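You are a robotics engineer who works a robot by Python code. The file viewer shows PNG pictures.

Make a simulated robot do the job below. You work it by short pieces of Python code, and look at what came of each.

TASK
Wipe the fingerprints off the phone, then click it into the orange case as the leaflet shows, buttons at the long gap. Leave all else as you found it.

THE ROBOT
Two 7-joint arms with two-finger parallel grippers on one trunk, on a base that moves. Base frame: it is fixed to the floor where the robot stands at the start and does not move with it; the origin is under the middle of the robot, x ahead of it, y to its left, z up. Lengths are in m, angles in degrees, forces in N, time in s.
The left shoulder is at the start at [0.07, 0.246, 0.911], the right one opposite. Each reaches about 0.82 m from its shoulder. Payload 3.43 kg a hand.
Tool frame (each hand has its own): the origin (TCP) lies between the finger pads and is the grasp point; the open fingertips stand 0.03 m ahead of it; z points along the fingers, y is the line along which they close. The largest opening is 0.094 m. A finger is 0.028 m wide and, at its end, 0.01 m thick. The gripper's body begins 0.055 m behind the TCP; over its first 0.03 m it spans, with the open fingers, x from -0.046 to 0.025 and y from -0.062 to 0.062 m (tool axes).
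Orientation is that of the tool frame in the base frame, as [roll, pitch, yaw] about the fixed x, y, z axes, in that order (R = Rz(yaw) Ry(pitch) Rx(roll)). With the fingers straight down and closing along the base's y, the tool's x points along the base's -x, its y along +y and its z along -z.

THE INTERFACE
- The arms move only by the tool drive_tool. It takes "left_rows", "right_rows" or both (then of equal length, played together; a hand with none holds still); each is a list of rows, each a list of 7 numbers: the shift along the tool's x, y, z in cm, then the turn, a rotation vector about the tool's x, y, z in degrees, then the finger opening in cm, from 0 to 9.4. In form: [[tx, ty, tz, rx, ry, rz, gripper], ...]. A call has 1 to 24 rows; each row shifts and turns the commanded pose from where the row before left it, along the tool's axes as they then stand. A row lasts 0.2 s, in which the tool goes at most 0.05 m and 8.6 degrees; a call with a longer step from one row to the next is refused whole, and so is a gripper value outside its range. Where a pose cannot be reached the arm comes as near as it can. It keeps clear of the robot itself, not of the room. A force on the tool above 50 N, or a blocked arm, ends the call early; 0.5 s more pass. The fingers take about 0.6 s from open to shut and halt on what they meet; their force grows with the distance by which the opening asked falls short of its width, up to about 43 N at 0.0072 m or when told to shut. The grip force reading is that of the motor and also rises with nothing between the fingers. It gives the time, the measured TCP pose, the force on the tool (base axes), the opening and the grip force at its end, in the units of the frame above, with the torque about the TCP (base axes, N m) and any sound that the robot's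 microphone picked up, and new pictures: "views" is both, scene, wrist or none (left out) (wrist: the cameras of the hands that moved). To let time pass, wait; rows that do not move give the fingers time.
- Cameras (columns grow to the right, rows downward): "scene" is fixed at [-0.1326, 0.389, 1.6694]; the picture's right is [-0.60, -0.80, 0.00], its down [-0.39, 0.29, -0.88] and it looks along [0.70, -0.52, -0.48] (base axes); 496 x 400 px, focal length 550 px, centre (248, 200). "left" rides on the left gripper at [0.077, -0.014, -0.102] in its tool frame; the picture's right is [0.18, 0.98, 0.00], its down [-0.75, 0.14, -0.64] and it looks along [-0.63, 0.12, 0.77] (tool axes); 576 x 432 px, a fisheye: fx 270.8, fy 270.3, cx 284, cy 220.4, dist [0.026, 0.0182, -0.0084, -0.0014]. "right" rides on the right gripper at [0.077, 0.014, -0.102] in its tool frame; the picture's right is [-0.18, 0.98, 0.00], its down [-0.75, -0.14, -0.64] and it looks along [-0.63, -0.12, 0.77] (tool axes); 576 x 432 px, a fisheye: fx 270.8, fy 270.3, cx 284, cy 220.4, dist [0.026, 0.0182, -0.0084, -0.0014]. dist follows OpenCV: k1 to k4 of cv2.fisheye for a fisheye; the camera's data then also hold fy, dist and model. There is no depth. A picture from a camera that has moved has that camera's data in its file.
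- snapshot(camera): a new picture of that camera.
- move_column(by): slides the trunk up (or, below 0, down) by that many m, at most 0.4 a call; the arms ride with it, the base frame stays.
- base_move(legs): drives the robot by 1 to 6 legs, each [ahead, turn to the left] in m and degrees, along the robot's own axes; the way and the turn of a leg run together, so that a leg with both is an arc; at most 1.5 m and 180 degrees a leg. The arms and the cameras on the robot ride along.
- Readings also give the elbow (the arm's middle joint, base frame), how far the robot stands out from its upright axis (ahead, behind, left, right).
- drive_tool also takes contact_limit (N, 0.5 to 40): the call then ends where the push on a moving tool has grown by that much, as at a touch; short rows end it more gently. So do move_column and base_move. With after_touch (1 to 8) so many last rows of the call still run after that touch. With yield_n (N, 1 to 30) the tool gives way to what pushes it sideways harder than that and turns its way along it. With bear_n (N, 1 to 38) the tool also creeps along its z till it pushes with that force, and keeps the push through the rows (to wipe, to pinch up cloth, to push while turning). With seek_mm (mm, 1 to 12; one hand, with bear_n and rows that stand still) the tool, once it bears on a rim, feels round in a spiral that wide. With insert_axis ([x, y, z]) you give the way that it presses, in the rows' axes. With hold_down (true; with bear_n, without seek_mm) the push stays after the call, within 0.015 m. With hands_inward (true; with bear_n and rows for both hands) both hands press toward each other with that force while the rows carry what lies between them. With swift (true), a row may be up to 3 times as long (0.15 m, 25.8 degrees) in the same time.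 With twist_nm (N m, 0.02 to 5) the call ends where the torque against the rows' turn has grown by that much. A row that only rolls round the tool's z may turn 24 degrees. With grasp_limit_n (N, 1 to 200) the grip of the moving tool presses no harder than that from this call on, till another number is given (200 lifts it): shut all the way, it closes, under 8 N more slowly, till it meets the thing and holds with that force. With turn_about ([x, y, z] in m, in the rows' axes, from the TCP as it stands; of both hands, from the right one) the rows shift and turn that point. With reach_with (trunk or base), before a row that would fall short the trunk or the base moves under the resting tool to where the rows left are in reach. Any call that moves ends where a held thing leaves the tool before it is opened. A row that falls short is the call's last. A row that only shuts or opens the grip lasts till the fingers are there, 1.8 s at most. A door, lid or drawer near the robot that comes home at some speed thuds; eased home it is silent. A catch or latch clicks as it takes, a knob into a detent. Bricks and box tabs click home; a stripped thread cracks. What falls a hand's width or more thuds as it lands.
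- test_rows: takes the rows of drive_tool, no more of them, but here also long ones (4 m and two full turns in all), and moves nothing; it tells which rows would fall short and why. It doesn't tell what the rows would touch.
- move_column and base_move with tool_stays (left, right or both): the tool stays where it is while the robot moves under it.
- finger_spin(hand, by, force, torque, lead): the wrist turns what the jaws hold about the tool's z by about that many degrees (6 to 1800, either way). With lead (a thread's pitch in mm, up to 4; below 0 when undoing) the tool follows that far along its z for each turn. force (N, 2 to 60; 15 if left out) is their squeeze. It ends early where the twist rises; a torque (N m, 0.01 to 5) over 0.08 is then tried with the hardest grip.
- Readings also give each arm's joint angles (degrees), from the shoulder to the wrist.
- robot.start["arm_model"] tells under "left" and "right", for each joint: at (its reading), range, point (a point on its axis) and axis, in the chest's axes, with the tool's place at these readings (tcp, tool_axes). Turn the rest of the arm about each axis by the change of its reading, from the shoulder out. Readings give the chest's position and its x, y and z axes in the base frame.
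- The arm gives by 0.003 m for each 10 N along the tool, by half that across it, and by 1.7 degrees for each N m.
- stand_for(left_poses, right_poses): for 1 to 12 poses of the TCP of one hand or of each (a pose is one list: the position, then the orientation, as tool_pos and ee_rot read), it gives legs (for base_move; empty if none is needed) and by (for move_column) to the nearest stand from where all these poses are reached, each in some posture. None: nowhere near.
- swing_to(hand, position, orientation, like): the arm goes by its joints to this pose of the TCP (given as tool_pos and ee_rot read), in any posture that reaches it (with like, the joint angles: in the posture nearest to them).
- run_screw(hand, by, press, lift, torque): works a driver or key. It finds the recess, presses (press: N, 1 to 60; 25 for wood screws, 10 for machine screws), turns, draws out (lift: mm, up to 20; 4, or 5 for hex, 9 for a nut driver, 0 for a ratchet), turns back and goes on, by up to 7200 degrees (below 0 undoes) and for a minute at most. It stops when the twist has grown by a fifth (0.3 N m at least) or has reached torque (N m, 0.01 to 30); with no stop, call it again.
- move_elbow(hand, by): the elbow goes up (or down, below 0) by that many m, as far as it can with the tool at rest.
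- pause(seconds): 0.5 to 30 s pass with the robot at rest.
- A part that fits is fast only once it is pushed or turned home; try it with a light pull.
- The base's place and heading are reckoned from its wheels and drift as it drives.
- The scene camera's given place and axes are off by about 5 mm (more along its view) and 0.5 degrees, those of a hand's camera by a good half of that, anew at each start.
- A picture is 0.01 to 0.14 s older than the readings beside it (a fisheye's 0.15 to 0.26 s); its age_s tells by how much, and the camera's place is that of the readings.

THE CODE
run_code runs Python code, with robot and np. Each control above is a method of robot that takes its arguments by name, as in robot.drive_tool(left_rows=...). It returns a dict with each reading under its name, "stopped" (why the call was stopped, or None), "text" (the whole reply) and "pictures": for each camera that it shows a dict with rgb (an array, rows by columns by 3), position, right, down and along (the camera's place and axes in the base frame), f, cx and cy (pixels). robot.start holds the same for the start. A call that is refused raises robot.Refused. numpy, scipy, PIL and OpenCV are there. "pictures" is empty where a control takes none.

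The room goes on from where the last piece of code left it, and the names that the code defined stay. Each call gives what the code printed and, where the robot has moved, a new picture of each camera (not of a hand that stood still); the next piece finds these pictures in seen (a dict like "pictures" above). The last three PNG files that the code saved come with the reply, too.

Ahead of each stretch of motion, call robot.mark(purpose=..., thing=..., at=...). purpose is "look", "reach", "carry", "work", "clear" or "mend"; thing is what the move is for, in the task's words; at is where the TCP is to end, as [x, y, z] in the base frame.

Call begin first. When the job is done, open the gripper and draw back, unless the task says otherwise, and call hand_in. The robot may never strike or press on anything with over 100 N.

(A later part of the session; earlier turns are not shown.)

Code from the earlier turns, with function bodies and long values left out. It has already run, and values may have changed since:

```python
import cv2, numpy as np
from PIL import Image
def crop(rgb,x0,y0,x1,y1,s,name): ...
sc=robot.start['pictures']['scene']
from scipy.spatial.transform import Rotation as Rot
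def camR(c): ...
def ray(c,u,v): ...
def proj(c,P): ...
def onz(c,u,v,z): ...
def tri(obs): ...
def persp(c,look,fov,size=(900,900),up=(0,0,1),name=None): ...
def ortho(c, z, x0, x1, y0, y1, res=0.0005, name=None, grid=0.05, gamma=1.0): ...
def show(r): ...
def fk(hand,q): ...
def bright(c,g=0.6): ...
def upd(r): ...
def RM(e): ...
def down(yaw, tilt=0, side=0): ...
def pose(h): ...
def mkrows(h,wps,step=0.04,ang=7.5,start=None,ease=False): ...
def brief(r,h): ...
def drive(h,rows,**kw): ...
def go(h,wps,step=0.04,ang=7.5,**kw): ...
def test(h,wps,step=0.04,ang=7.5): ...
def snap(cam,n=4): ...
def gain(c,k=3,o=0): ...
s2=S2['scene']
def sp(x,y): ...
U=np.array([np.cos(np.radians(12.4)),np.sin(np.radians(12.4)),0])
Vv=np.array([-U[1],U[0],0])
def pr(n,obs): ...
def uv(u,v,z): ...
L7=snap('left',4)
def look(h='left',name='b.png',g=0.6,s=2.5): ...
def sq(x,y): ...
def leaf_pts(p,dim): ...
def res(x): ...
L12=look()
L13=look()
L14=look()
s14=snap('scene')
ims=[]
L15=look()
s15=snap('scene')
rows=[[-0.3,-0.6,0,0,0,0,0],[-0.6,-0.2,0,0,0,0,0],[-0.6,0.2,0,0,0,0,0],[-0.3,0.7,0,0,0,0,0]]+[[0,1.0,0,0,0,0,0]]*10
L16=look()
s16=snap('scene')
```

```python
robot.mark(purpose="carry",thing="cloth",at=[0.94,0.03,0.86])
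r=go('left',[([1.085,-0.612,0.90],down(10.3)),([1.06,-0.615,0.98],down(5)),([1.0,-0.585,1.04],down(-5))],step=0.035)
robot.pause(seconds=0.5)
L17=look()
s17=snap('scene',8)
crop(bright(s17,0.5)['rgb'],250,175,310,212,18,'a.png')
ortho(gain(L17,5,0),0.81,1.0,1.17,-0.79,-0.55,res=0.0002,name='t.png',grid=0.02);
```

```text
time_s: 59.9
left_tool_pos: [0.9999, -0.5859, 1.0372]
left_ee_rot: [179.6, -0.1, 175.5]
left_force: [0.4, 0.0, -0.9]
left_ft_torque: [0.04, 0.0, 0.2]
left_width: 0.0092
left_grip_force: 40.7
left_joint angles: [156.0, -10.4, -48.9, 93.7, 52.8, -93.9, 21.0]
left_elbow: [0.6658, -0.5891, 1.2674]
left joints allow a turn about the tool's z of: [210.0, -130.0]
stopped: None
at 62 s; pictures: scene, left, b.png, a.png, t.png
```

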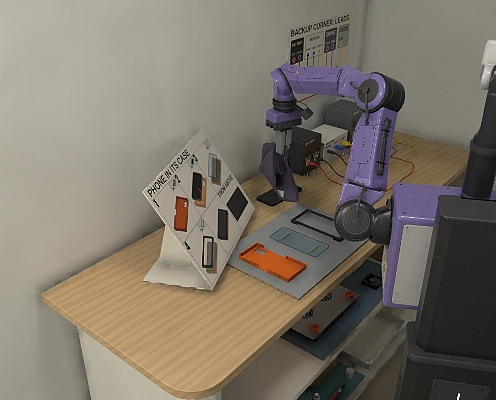

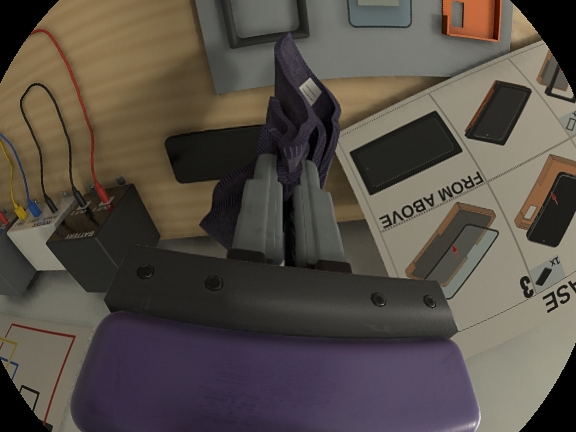

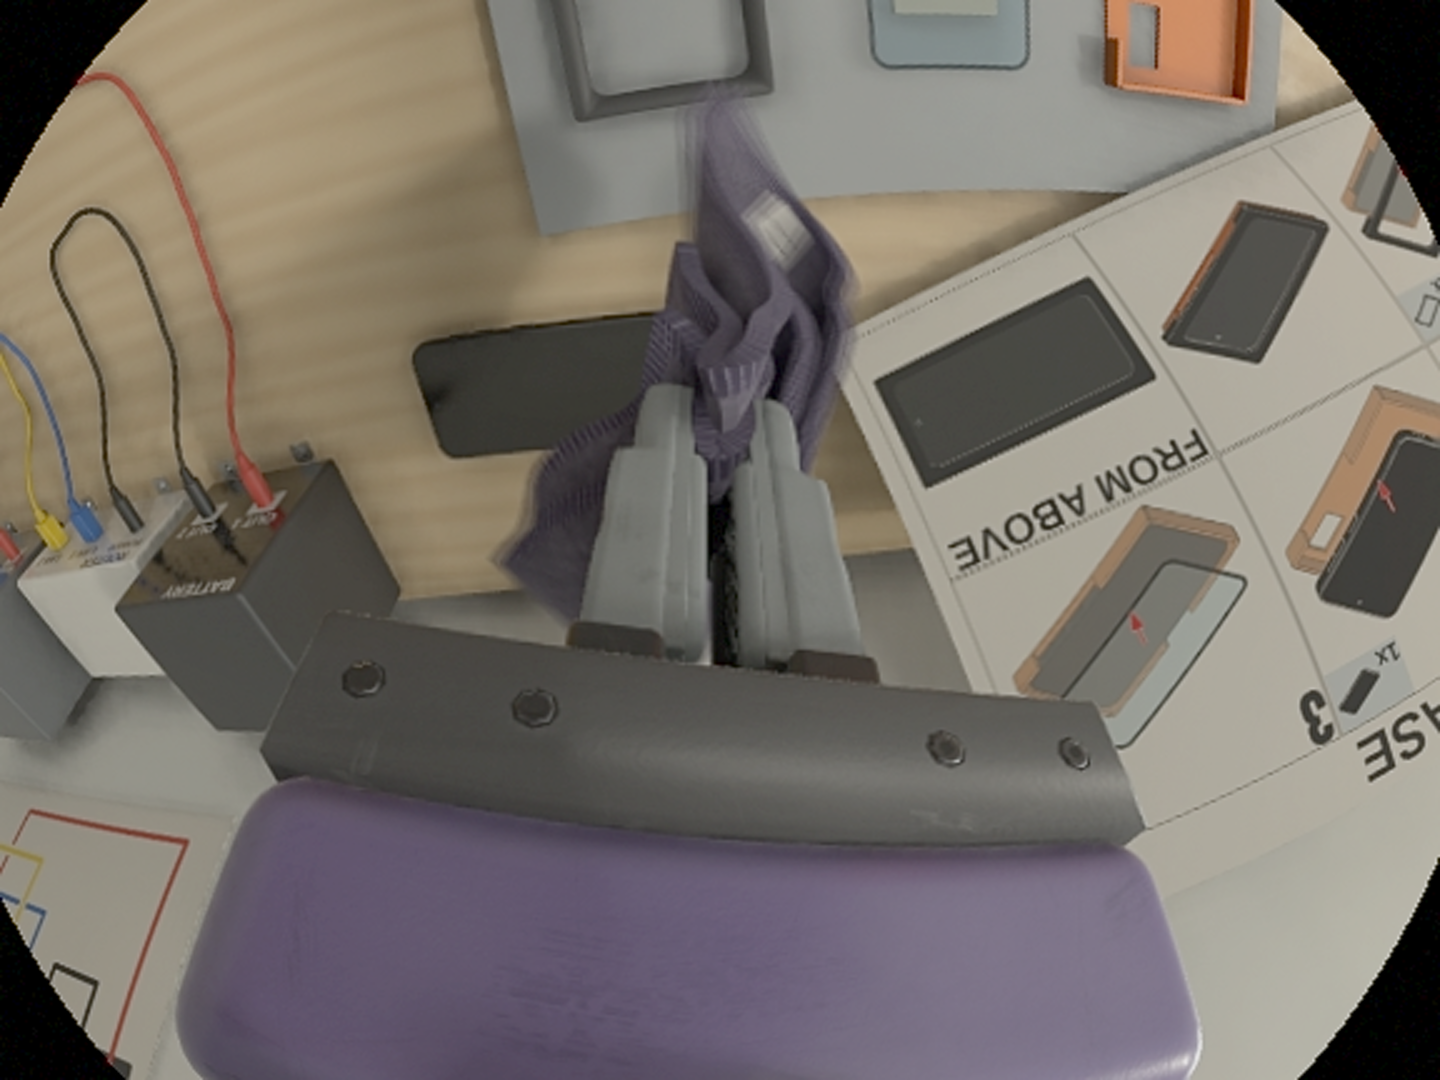

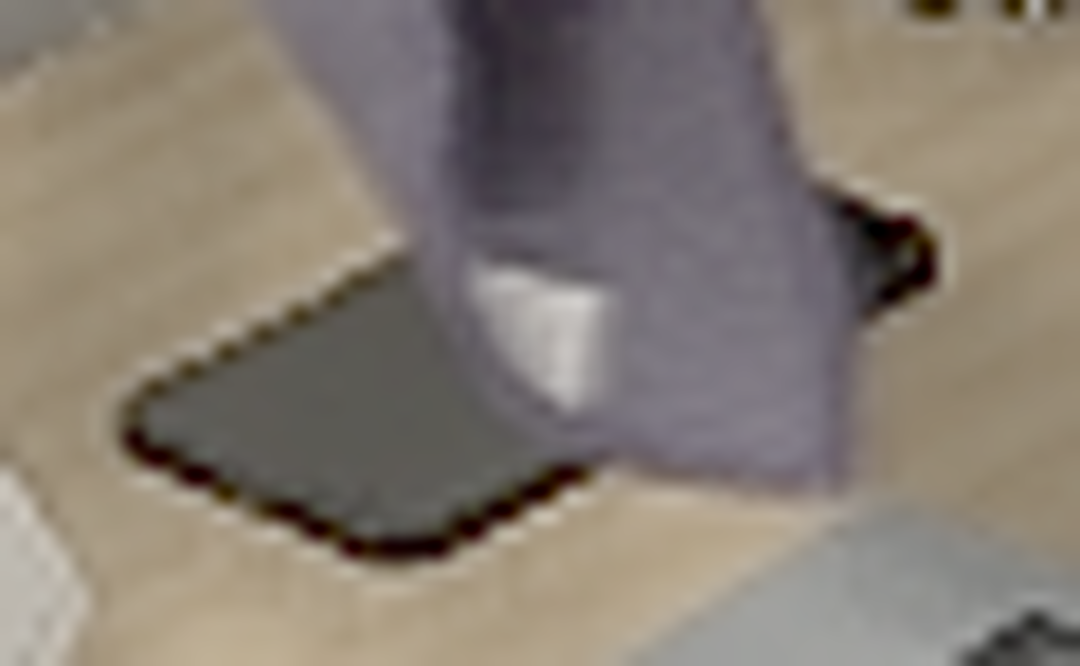

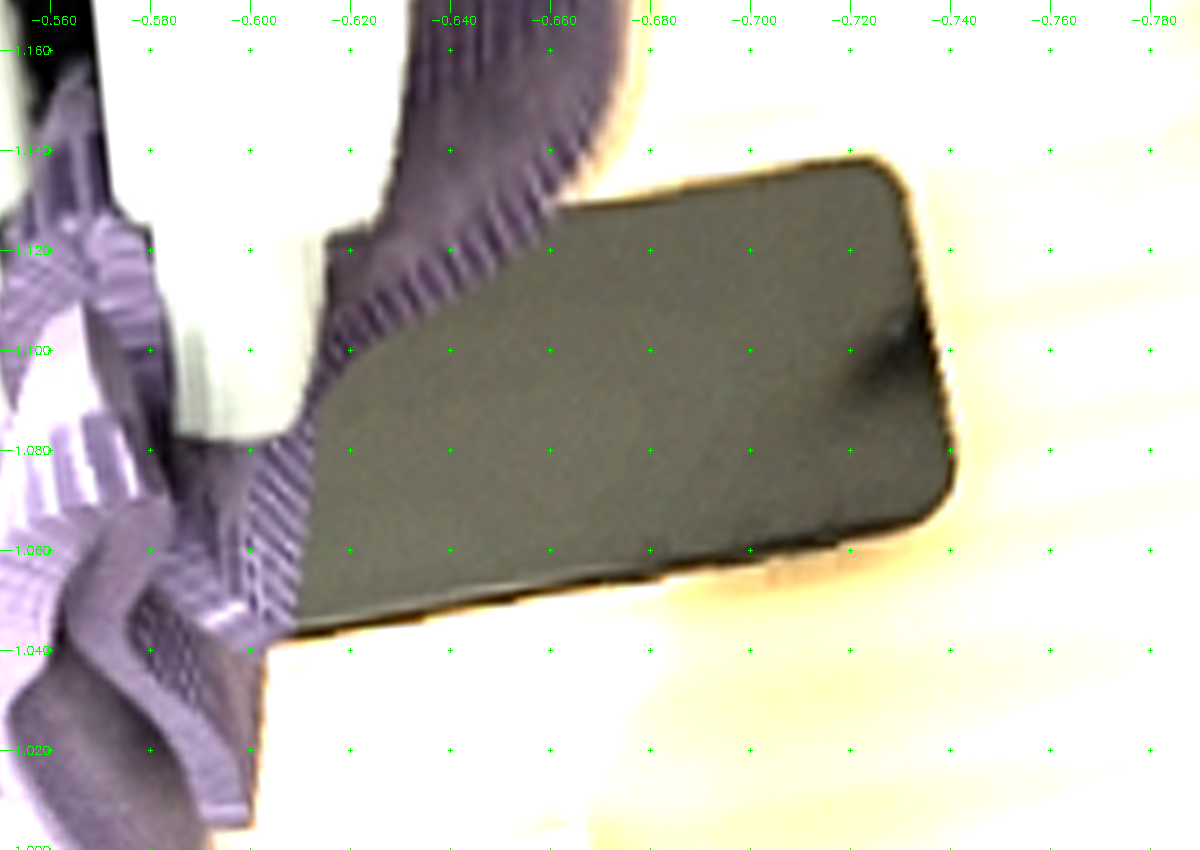

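```python
robot.mark(purpose="carry",thing="cloth",at=[0.943,0.04,0.86])
r=go('left',[([0.93,-0.58,1.06],down(-35)),([0.865,-0.55,1.06],down(-65))],step=0.035)
r=upd(robot.base_move(legs=[[0,48]]));show(r)
s18=snap('scene',8)
crop(bright(s18,0.5)['rgb'],250,175,310,212,18,'a.png')
```

```text
time_s: 63.5
left_tool_pos: [0.9225, -0.5762, 1.0622]
left_ee_rot: [179.8, 0.0, 141.4]
left_force: [-0.2, -0.1, -0.1]
left_ft_torque: [-0.01, 0.0, 0.22]
left_width: 0.0092
left_grip_force: 40.7
left_joint angles: [169.6, -19.9, -45.8, 107.8, 50.4, -95.7, -11.7]
left_elbow: [0.5858, -0.5741, 1.2786]
left hand out of reach, approached as far as the arm can: row 6 (row 6: the arm would meet the robot's body; short by 0.01 m and 4.0 degrees)
left joints allow a turn about the tool's z of: [160.0, 0.0]
stopped: None
time_s: 66.2
left_tool_pos: [0.7359, -0.1714, 1.0606]
left_ee_rot: [179.8, 0.1, -171.5]
left_force: [-0.8, 0.1, -0.1]
left_ft_torque: [-0.01, 0.05, -0.24]
left_width: 0.0092
left_grip_force: 40.8
left_joint angles: [169.7, -19.7, -45.7, 107.9, 50.3, -95.3, -12.1]
left_elbow: [0.5073, -0.4183, 1.2839]
right_tool_pos: [0.7298, -0.9019, 1.1574]
right_ee_rot: [-180.0, 0.0, -179.8]
right_force: [0.3, 1.0, -0.4]
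right_ft_torque: [0.02, -0.01, -0.01]
right_width: 0.094
right_grip_force: 0.1
right_joint angles: [169.6, 58.0, 52.1, 99.3, 23.1, -159.9, 108.6]
right_elbow: [0.4901, -1.0674, 1.177]
trunk travel left (down, up): [-0.591, 0.249]
robot x, y, heading: [0.3686, -0.5858, 0.3]
stands out: [0.42, 0.272, 0.47, 0.557]
chest position: [0.3684, -0.5863, 1.0115]
chest axes: [[1.0, 0.003, -0.0002], [-0.003, 1.0, 0.0003], [0.0002, -0.0003, 1.0]]
at 67 s; pictures: scene, right, left, a.png
```

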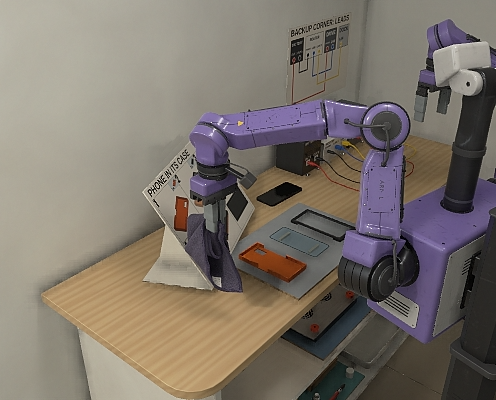

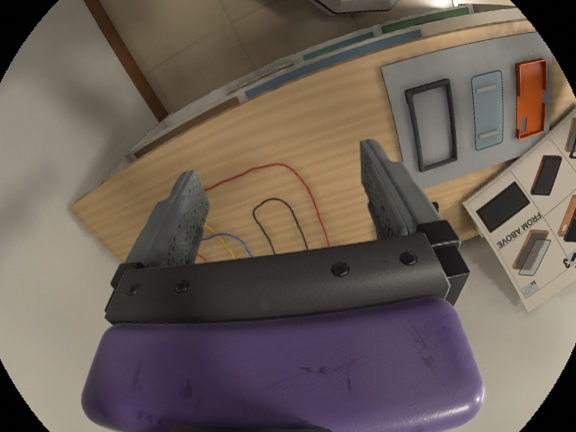

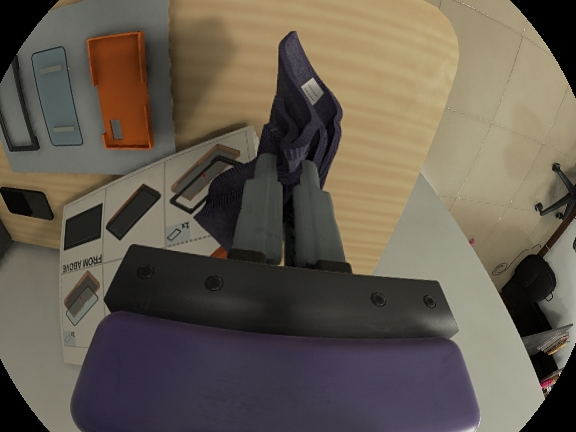

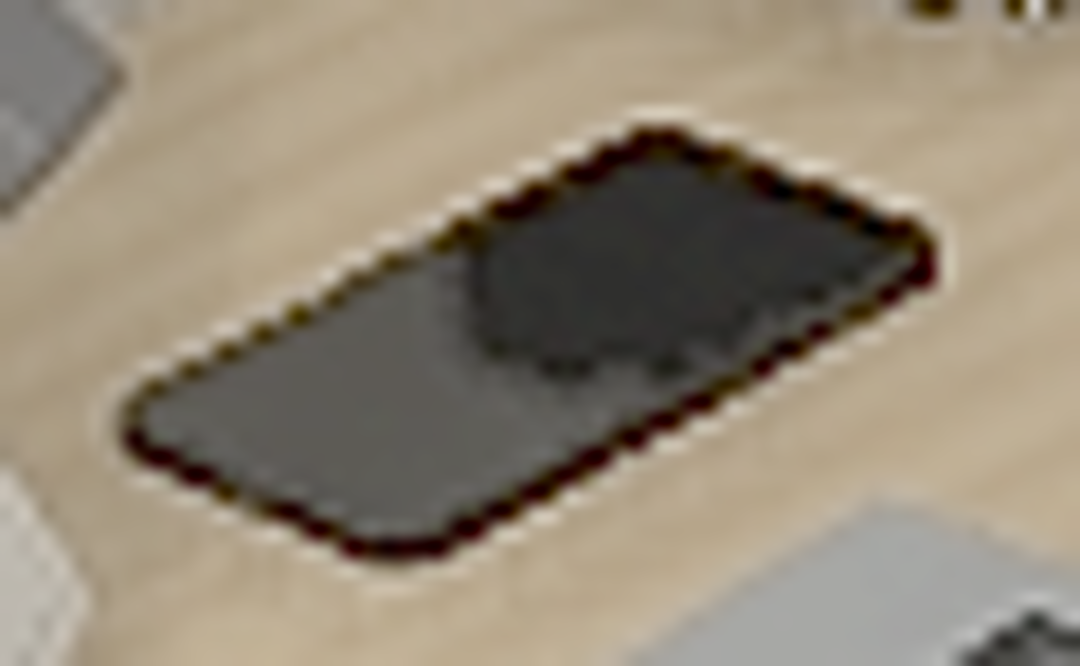

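```python
S18=dict(seen)
def lean(R,tilt,az):
    a=np.radians(az);ax=np.array([np.sin(a),-np.cos(a),0])
    return Rot.from_rotvec(ax*np.radians(tilt)).as_matrix()@R
def go(h,wps,step=0.04,ang=7.5,force=False,**kw):
    rows=mkrows(h,wps,step,ang)
    t=robot.test_rows(**{h+'_rows':rows})['text']
    if not t.startswith('every row') and not force: raise Exception(t)
    return drive(h,rows,**kw)
w=[(uv(0.70,-0.22,1.055),down(-25)),(uv(0.78,-0.14,1.035),lean(down(-58),10,12.4)),(uv(0.88,-0.135,1.005),lean(down(-77.6),20,12.4)),(uv(0.965,-0.158,0.975),lean(down(-77.6),27,12.4))]
print(w[-1][1][:,2])
test('left',w+[(uv(0.965,-0.16,0.93),None),(uv(0.93,-0.165,0.86),lean(down(-77.6),12,12.4))])
robot.mark(purpose="carry",thing="cloth",at=[0.943,0.04,0.86])
r=go('left',w)
robot.pause(seconds=0.5)
L19=look()
crop(bright(snap('scene'))['rgb'],30,150,230,330,5,'a.png')
```

```text
[ 0.44339994  0.0974878  -0.89100652]
20 every row is in reach
time_s: 71.9
left_tool_pos: [0.9764, 0.0551, 0.9741]
left_ee_rot: [152.8, 0.2, 102.6]
left_force: [0.8, -0.3, -0.7]
left_ft_torque: [-0.13, 0.21, 0.13]
left_width: 0.0091
left_grip_force: 40.5
left_joint angles: [130.4, 27.8, -34.3, 42.3, 45.9, -71.3, -105.9]
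left_elbow: [0.6444, -0.1887, 1.1523]
left joints allow a turn about the tool's z of: [70.0, -280.0]
stopped: None
at 73 s; pictures: scene, left, b.png, a.png
```

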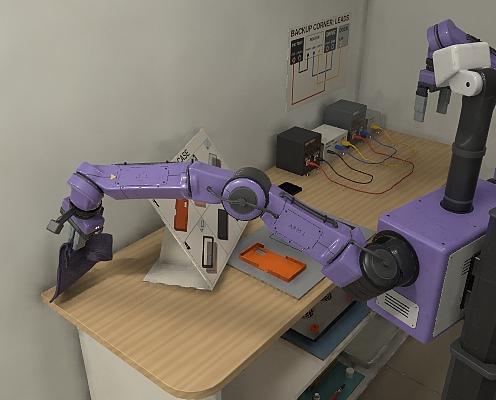

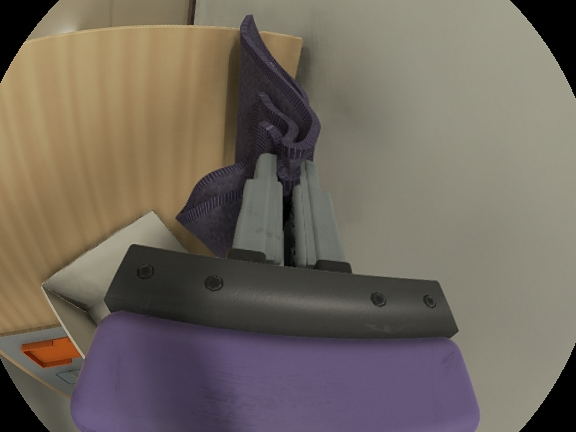

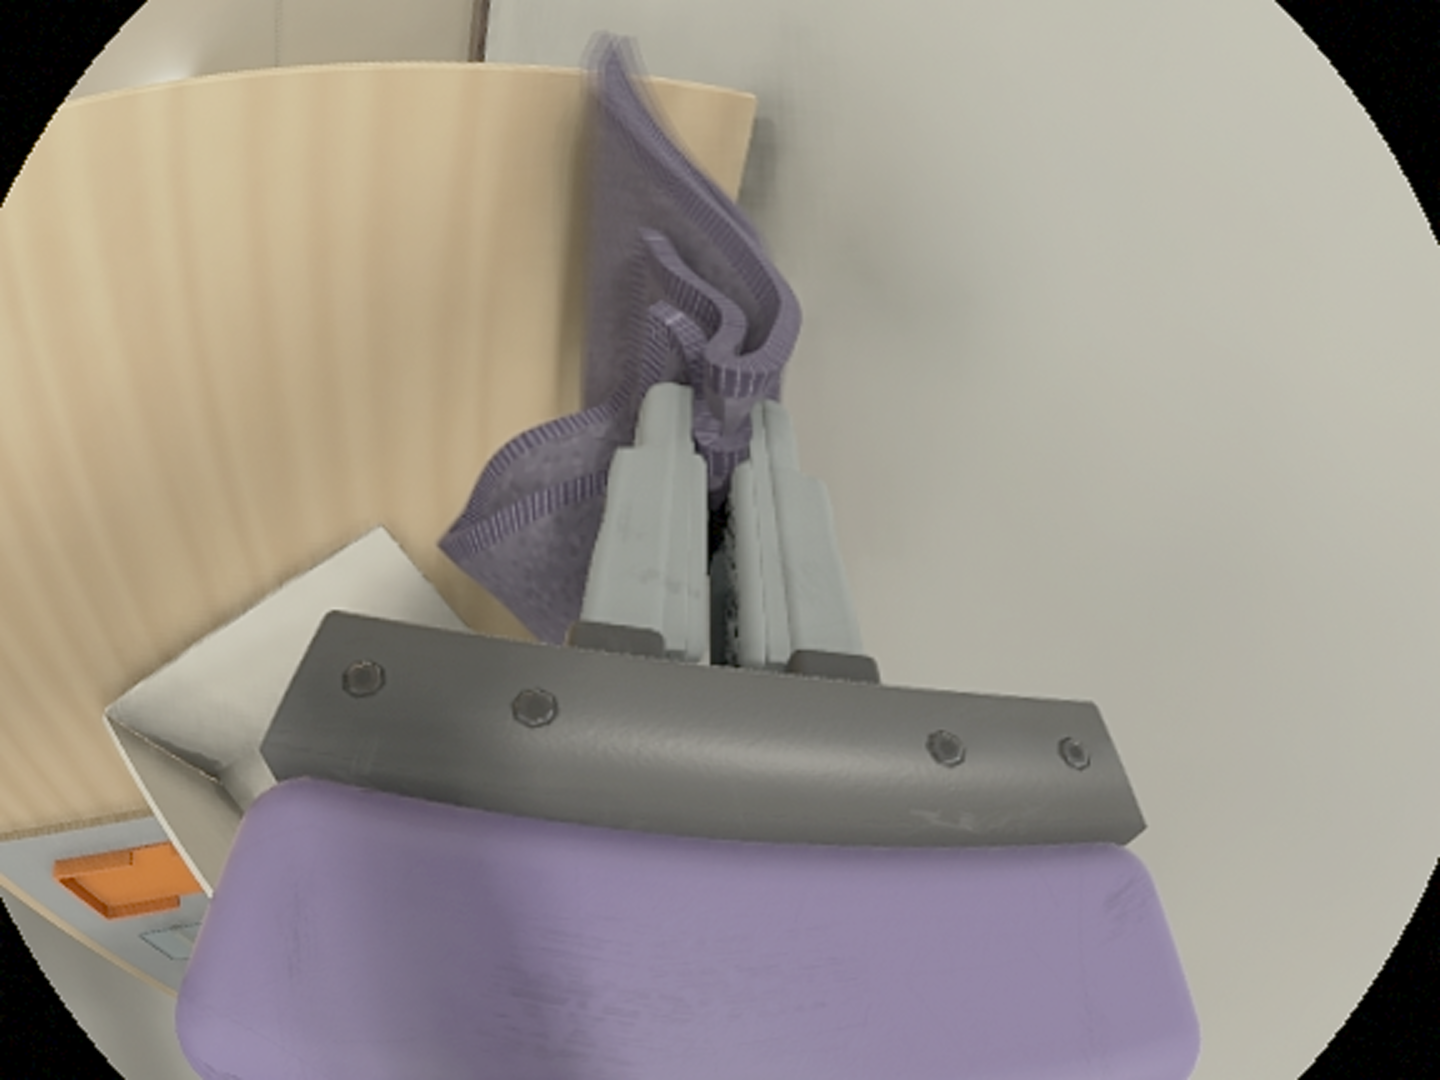

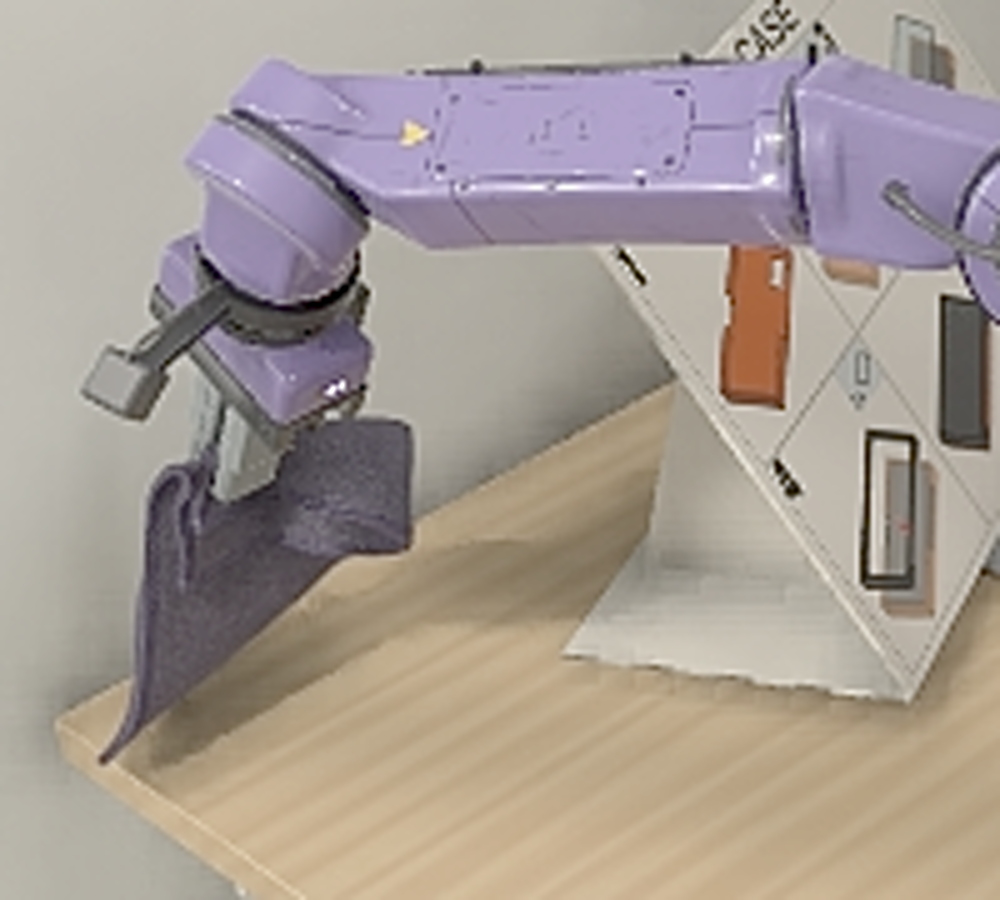

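```python
s19=snap('scene')
pr('tip',[(L19,612/2.5,35/2.5),(s19,30+103/5,150+762/5)])
pr('stiff',[(L19,440/2.5,545/2.5),(s19,30+410/5,150+545/5)])
pr('desk BL',[(L19,755/2.5,97/2.5),(s19,30+57/5,150+720/5),(L7,1210/2.5,93/2.5)])
pr('wall poster BL',[(L12,68/2.5,832/2.5),(L17,188/2.5,842/2.5),(sc,877/3,313/3)])
pr('wall poster BL',[(L12,177/2.5,832/2.5),(L17,188/2.5,842/2.5),(sc,877/3,313/3)])
pr('leaf BL',[(L19,105/2.5,712/2.5),(s19,30+910/5,150+702/5)])
pr('leaf backL',[(L19,380/2.5,528/2.5),(s19,30+563/5,150+655/5)])
```

```text
tip [0.9839 0.1464 0.8159] u,v 0.992 -0.068 [array([ 1., -1.]), array([0.5, 0. ])]
stiff [ 0.9482 -0.0066  0.9006] u,v 0.925 -0.21 [array([-0.5, -2.4]), array([ 0.4, -0.7])]
desk BL [1.0499 0.1496 0.8014] u,v 1.058 -0.079 [array([-1.9, -4.5]), array([ 0.3, -0.2]), array([1.8, 5.9])]
wall poster BL [ 1.3893 -0.9671  0.9849] u,v 1.149 -1.243 [array([18.9, -6.1]), array([-7.9,  1.3]), array([ 1.4, -3.2])]
wall poster BL [ 1.3216 -0.8994  1.0019] u,v 1.098 -1.162 [array([-0.9,  1.2]), array([-0.5,  0.3]), array([-0.3,  0.7])]
leaf BL [ 0.7981 -0.1943  0.8098] u,v 0.738 -0.361 [array([-0.2, -0.6]), array([ 0.1, -0.3])]
leaf backL [ 0.9472 -0.0782  0.8014] u,v 0.908 -0.28 [array([-0.2, -1. ]), array([ 0.3, -0.4])]
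at 73 s; pictures: none, as the robot has not moved
```

```python
robot.mark(purpose="carry",thing="cloth",at=list(map(float,uv(0.92,-0.17,0.86))))
w=[(uv(0.975,-0.182,0.968),None),(uv(0.97,-0.182,0.93),None),(uv(0.945,-0.176,0.89),lean(down(-77.6),19,12.4)),(uv(0.918,-0.17,0.866),lean(down(-77.6),10,12.4))]
r=go('left',w,step=0.02,ang=5)
L20=look()
crop(bright(snap('scene'))['rgb'],30,150,230,330,5,'a.png')
```

```text
time_s: 75.8
left_tool_pos: [0.9329, 0.0317, 0.8659]
left_ee_rot: [169.7, -0.2, 102.2]
left_force: [0.2, -0.2, -0.6]
left_ft_torque: [0.02, -0.16, 0.07]
left_width: 0.0095
left_grip_force: 40.2
left_joint angles: [124.0, 25.2, -34.7, 51.1, 43.7, -73.9, -104.5]
left_elbow: [0.6622, -0.2027, 1.1302]
left joints allow a turn about the tool's z of: [90.0, -280.0]
stopped: None
at 76 s; pictures: scene, left, b.png, a.png
```

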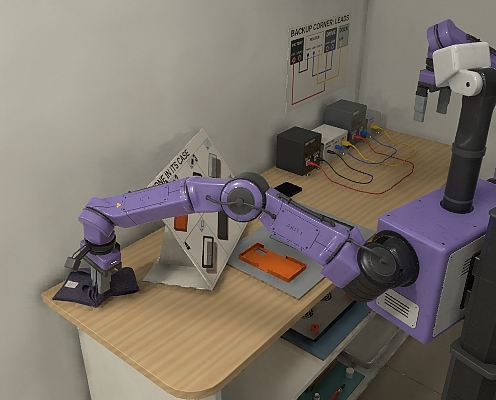

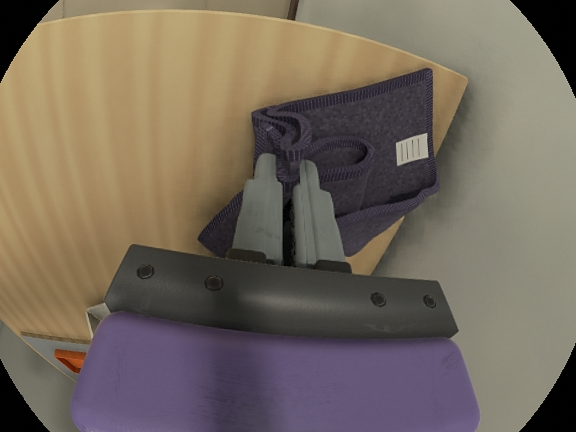

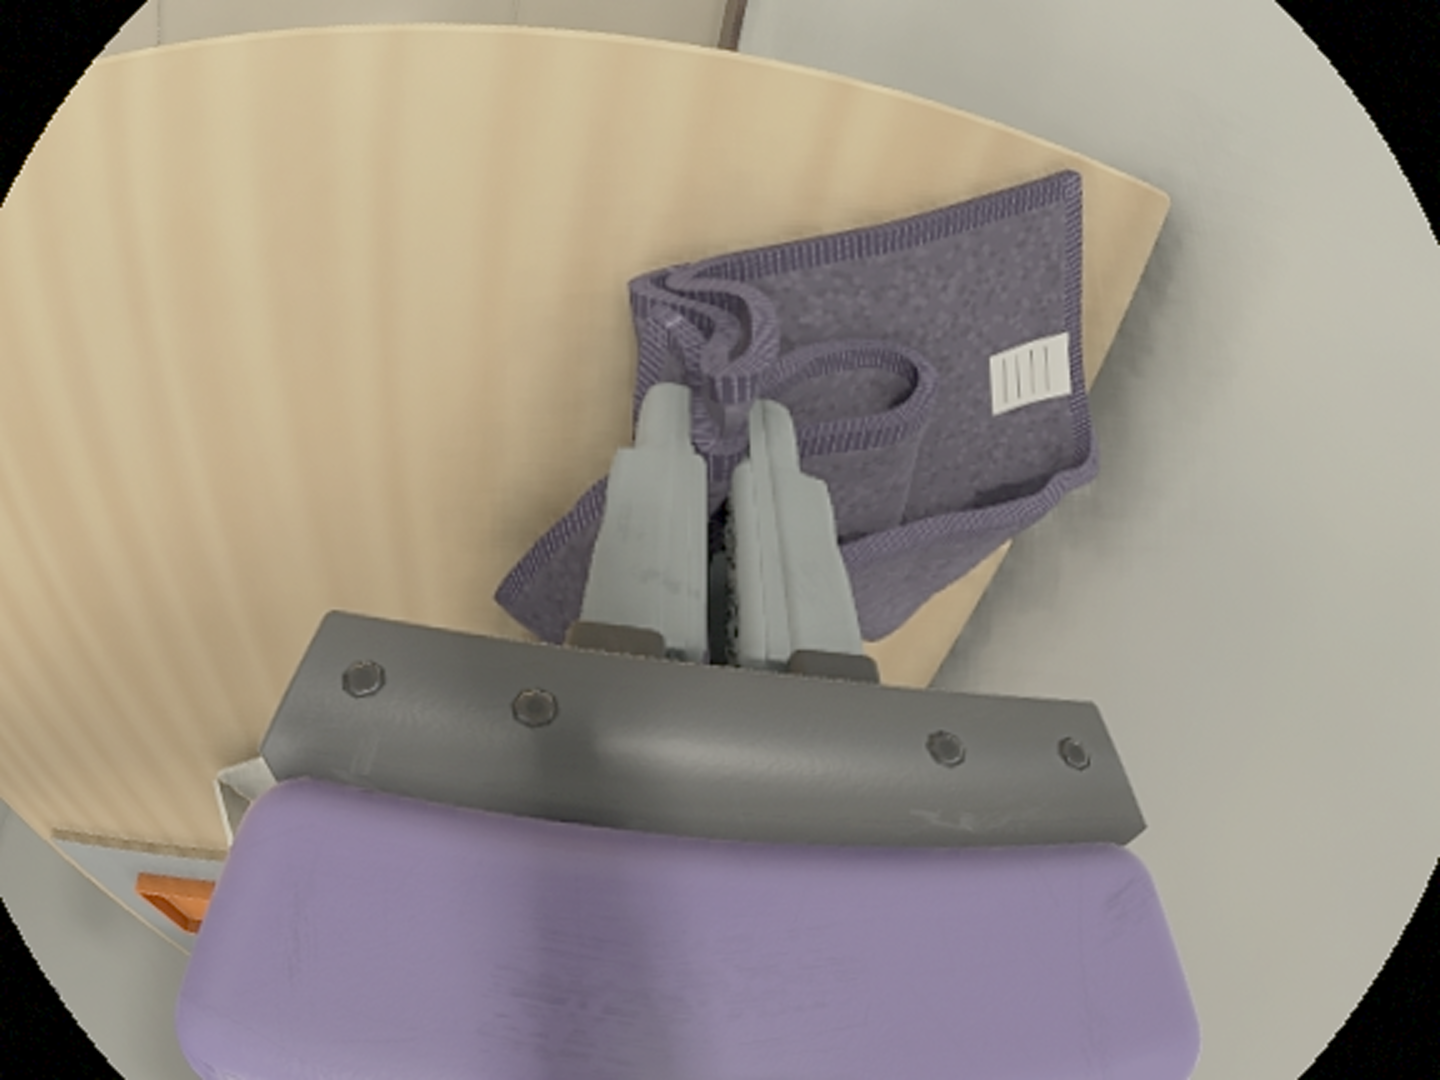

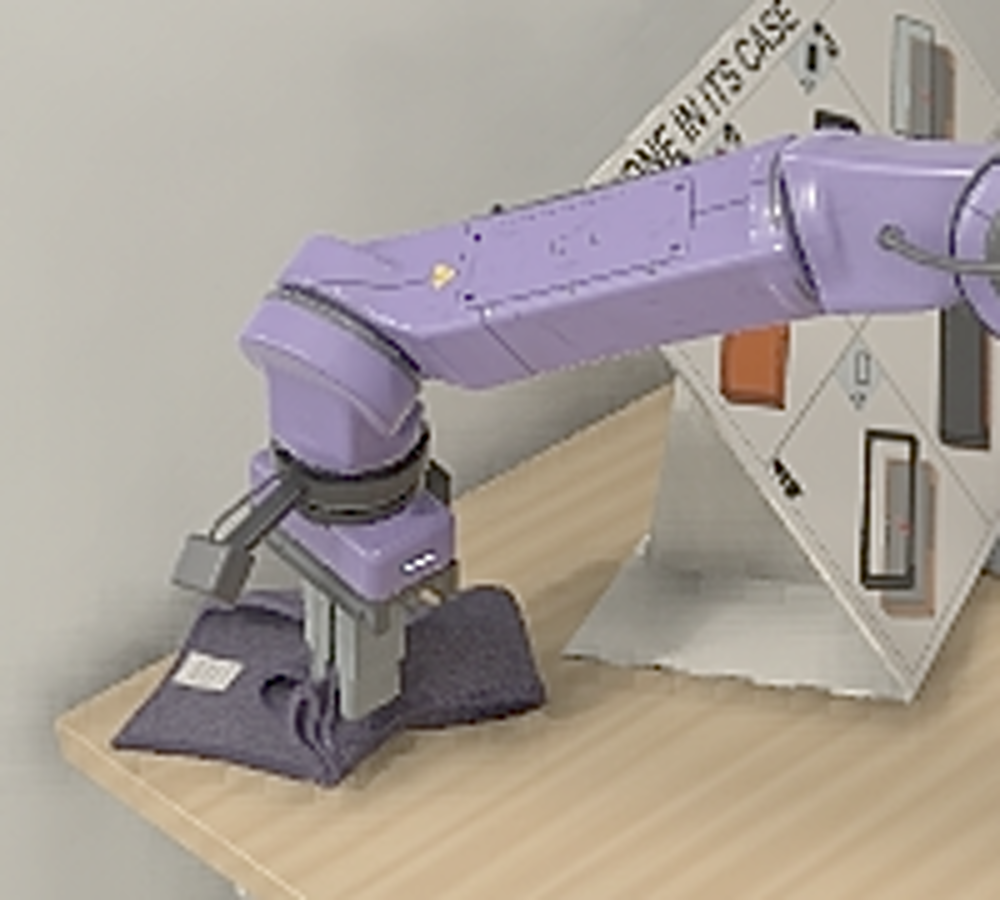

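```python
def orthouv(c,z,u0,u1,v0,v1,res=0.0005,grid=0.05):
    us=np.arange(u1,u0,-res);vs=np.arange(v1,v0,-res)
    Vg,Ug=np.meshgrid(vs,us)
    P=Ug[...,None]*U+Vg[...,None]*Vv+np.array([0,0,z])
    m=proj(c,P).astype(np.float32)
    im=cv2.remap(c['rgb'],m[...,0],m[...,1],cv2.INTER_CUBIC)
    if grid:
        for x in np.arange(np.ceil(u0/grid)*grid,u1,grid):
            r=int(round((u1-x)/res)); cv2.putText(im,'%.2f'%x,(2,r+4),0,0.4,(0,255,0),1)
            for y in np.arange(np.ceil(v0/grid)*grid,v1,grid):
                cv2.drawMarker(im,(int(round((v1-y)/res)),r),(0,255,0),cv2.MARKER_CROSS,5,1)
        for y in np.arange(np.ceil(v0/grid)*grid,v1,grid):
            cv2.putText(im,'%.2f'%y,(int(round((v1-y)/res))-20,12),0,0.4,(0,255,0),1)
    return im
s20=snap('scene')
ims=[orthouv(bright(c),0.82,0.82,1.1,-0.34,-0.06,grid=0.04) for c in (s2,L7,s20,L20)]
Image.fromarray(np.vstack([np.hstack(ims[:2]),np.hstack(ims[2:])])).save('a.png')
pr('fold front',[(L20,495/2.5,598/2.5),(s20,30+545/5,150+703/5)])
```

```text
fold front [ 0.9037 -0.0469  0.8128] u,v 0.873 -0.24 [array([-0.2, -1.8]), array([ 0.2, -0.5])]
at 76 s; pictures: a.png
```

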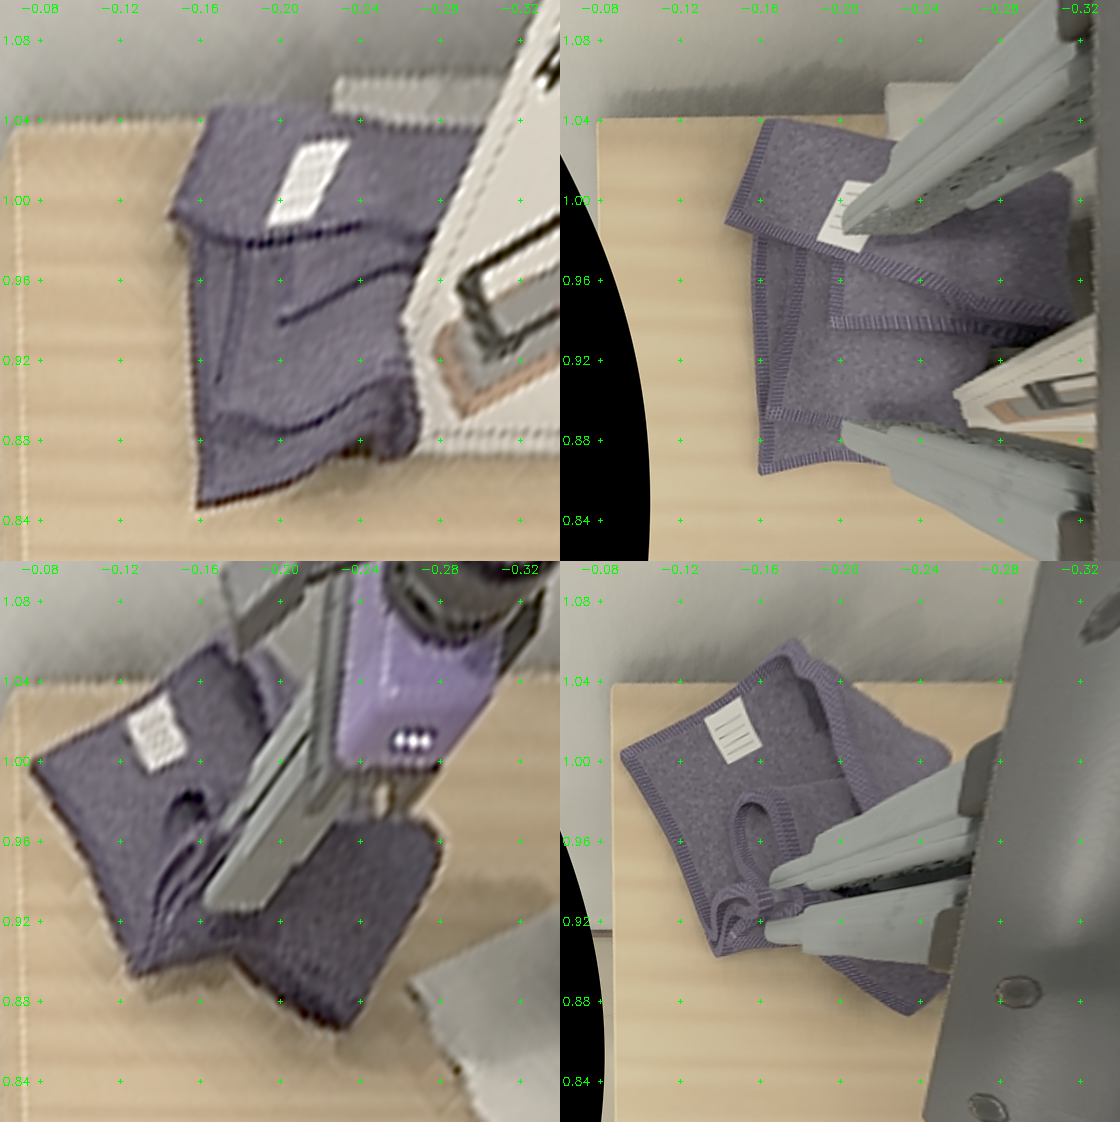

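```python
robot.mark(purpose="carry",thing="cloth",at=list(map(float,uv(0.918,-0.188,0.859))))
r=go('left',[(uv(0.918,-0.188,0.859),lean(down(-77.6),10,12.4))],step=0.007)
robot.mark(purpose="clear",thing="cloth",at=list(map(float,uv(0.88,-0.18,0.93))))
r=go('left',[(None,None,2.5),(None,None,5),(None,None,5.5),(uv(0.91,-0.185,0.895),None),(uv(0.88,-0.175,0.93),None)],step=0.015)
L21=look()
s21=snap('scene')
crop(bright(s21)['rgb'],30,150,230,330,5,'a.png')
ims=[orthouv(bright(c),0.82,0.82,1.1,-0.34,-0.06,grid=0.04) for c in (s2,L7,s21,L21)]
Image.fromarray(np.vstack([np.hstack(ims[:2]),np.hstack(ims[2:])])).save('c.png')
```

```text
time_s: 77.4
left_tool_pos: [0.9373, 0.0136, 0.8593]
left_ee_rot: [170.2, 0.0, 102.5]
left_force: [-0.4, 0.5, -0.3]
left_ft_torque: [0.04, -0.18, 0.06]
left_width: 0.0095
left_grip_force: 40.6
left_joint angles: [124.8, 22.7, -34.3, 55.0, 43.2, -71.6, -104.1]
left_elbow: [0.6681, -0.2114, 1.1413]
left joints allow a turn about the tool's z of: [100.0, -280.0]
stopped: None
time_s: 89.5
left_tool_pos: [0.8945, 0.0164, 0.9304]
left_ee_rot: [170.4, 0.3, 102.5]
left_force: [0.3, 0.1, 0.1]
left_ft_torque: [0.04, 0.01, -0.03]
left_width: 0.0551
left_grip_force: 0.1
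left_joint angles: [137.4, 19.8, -40.2, 63.9, 42.8, -76.3, -105.3]
left_elbow: [0.634, -0.2244, 1.1911]
left joints allow a turn about the tool's z of: [110.0, -280.0]
stopped: None
at 90 s; pictures: scene, left, b.png, a.png, c.png
```

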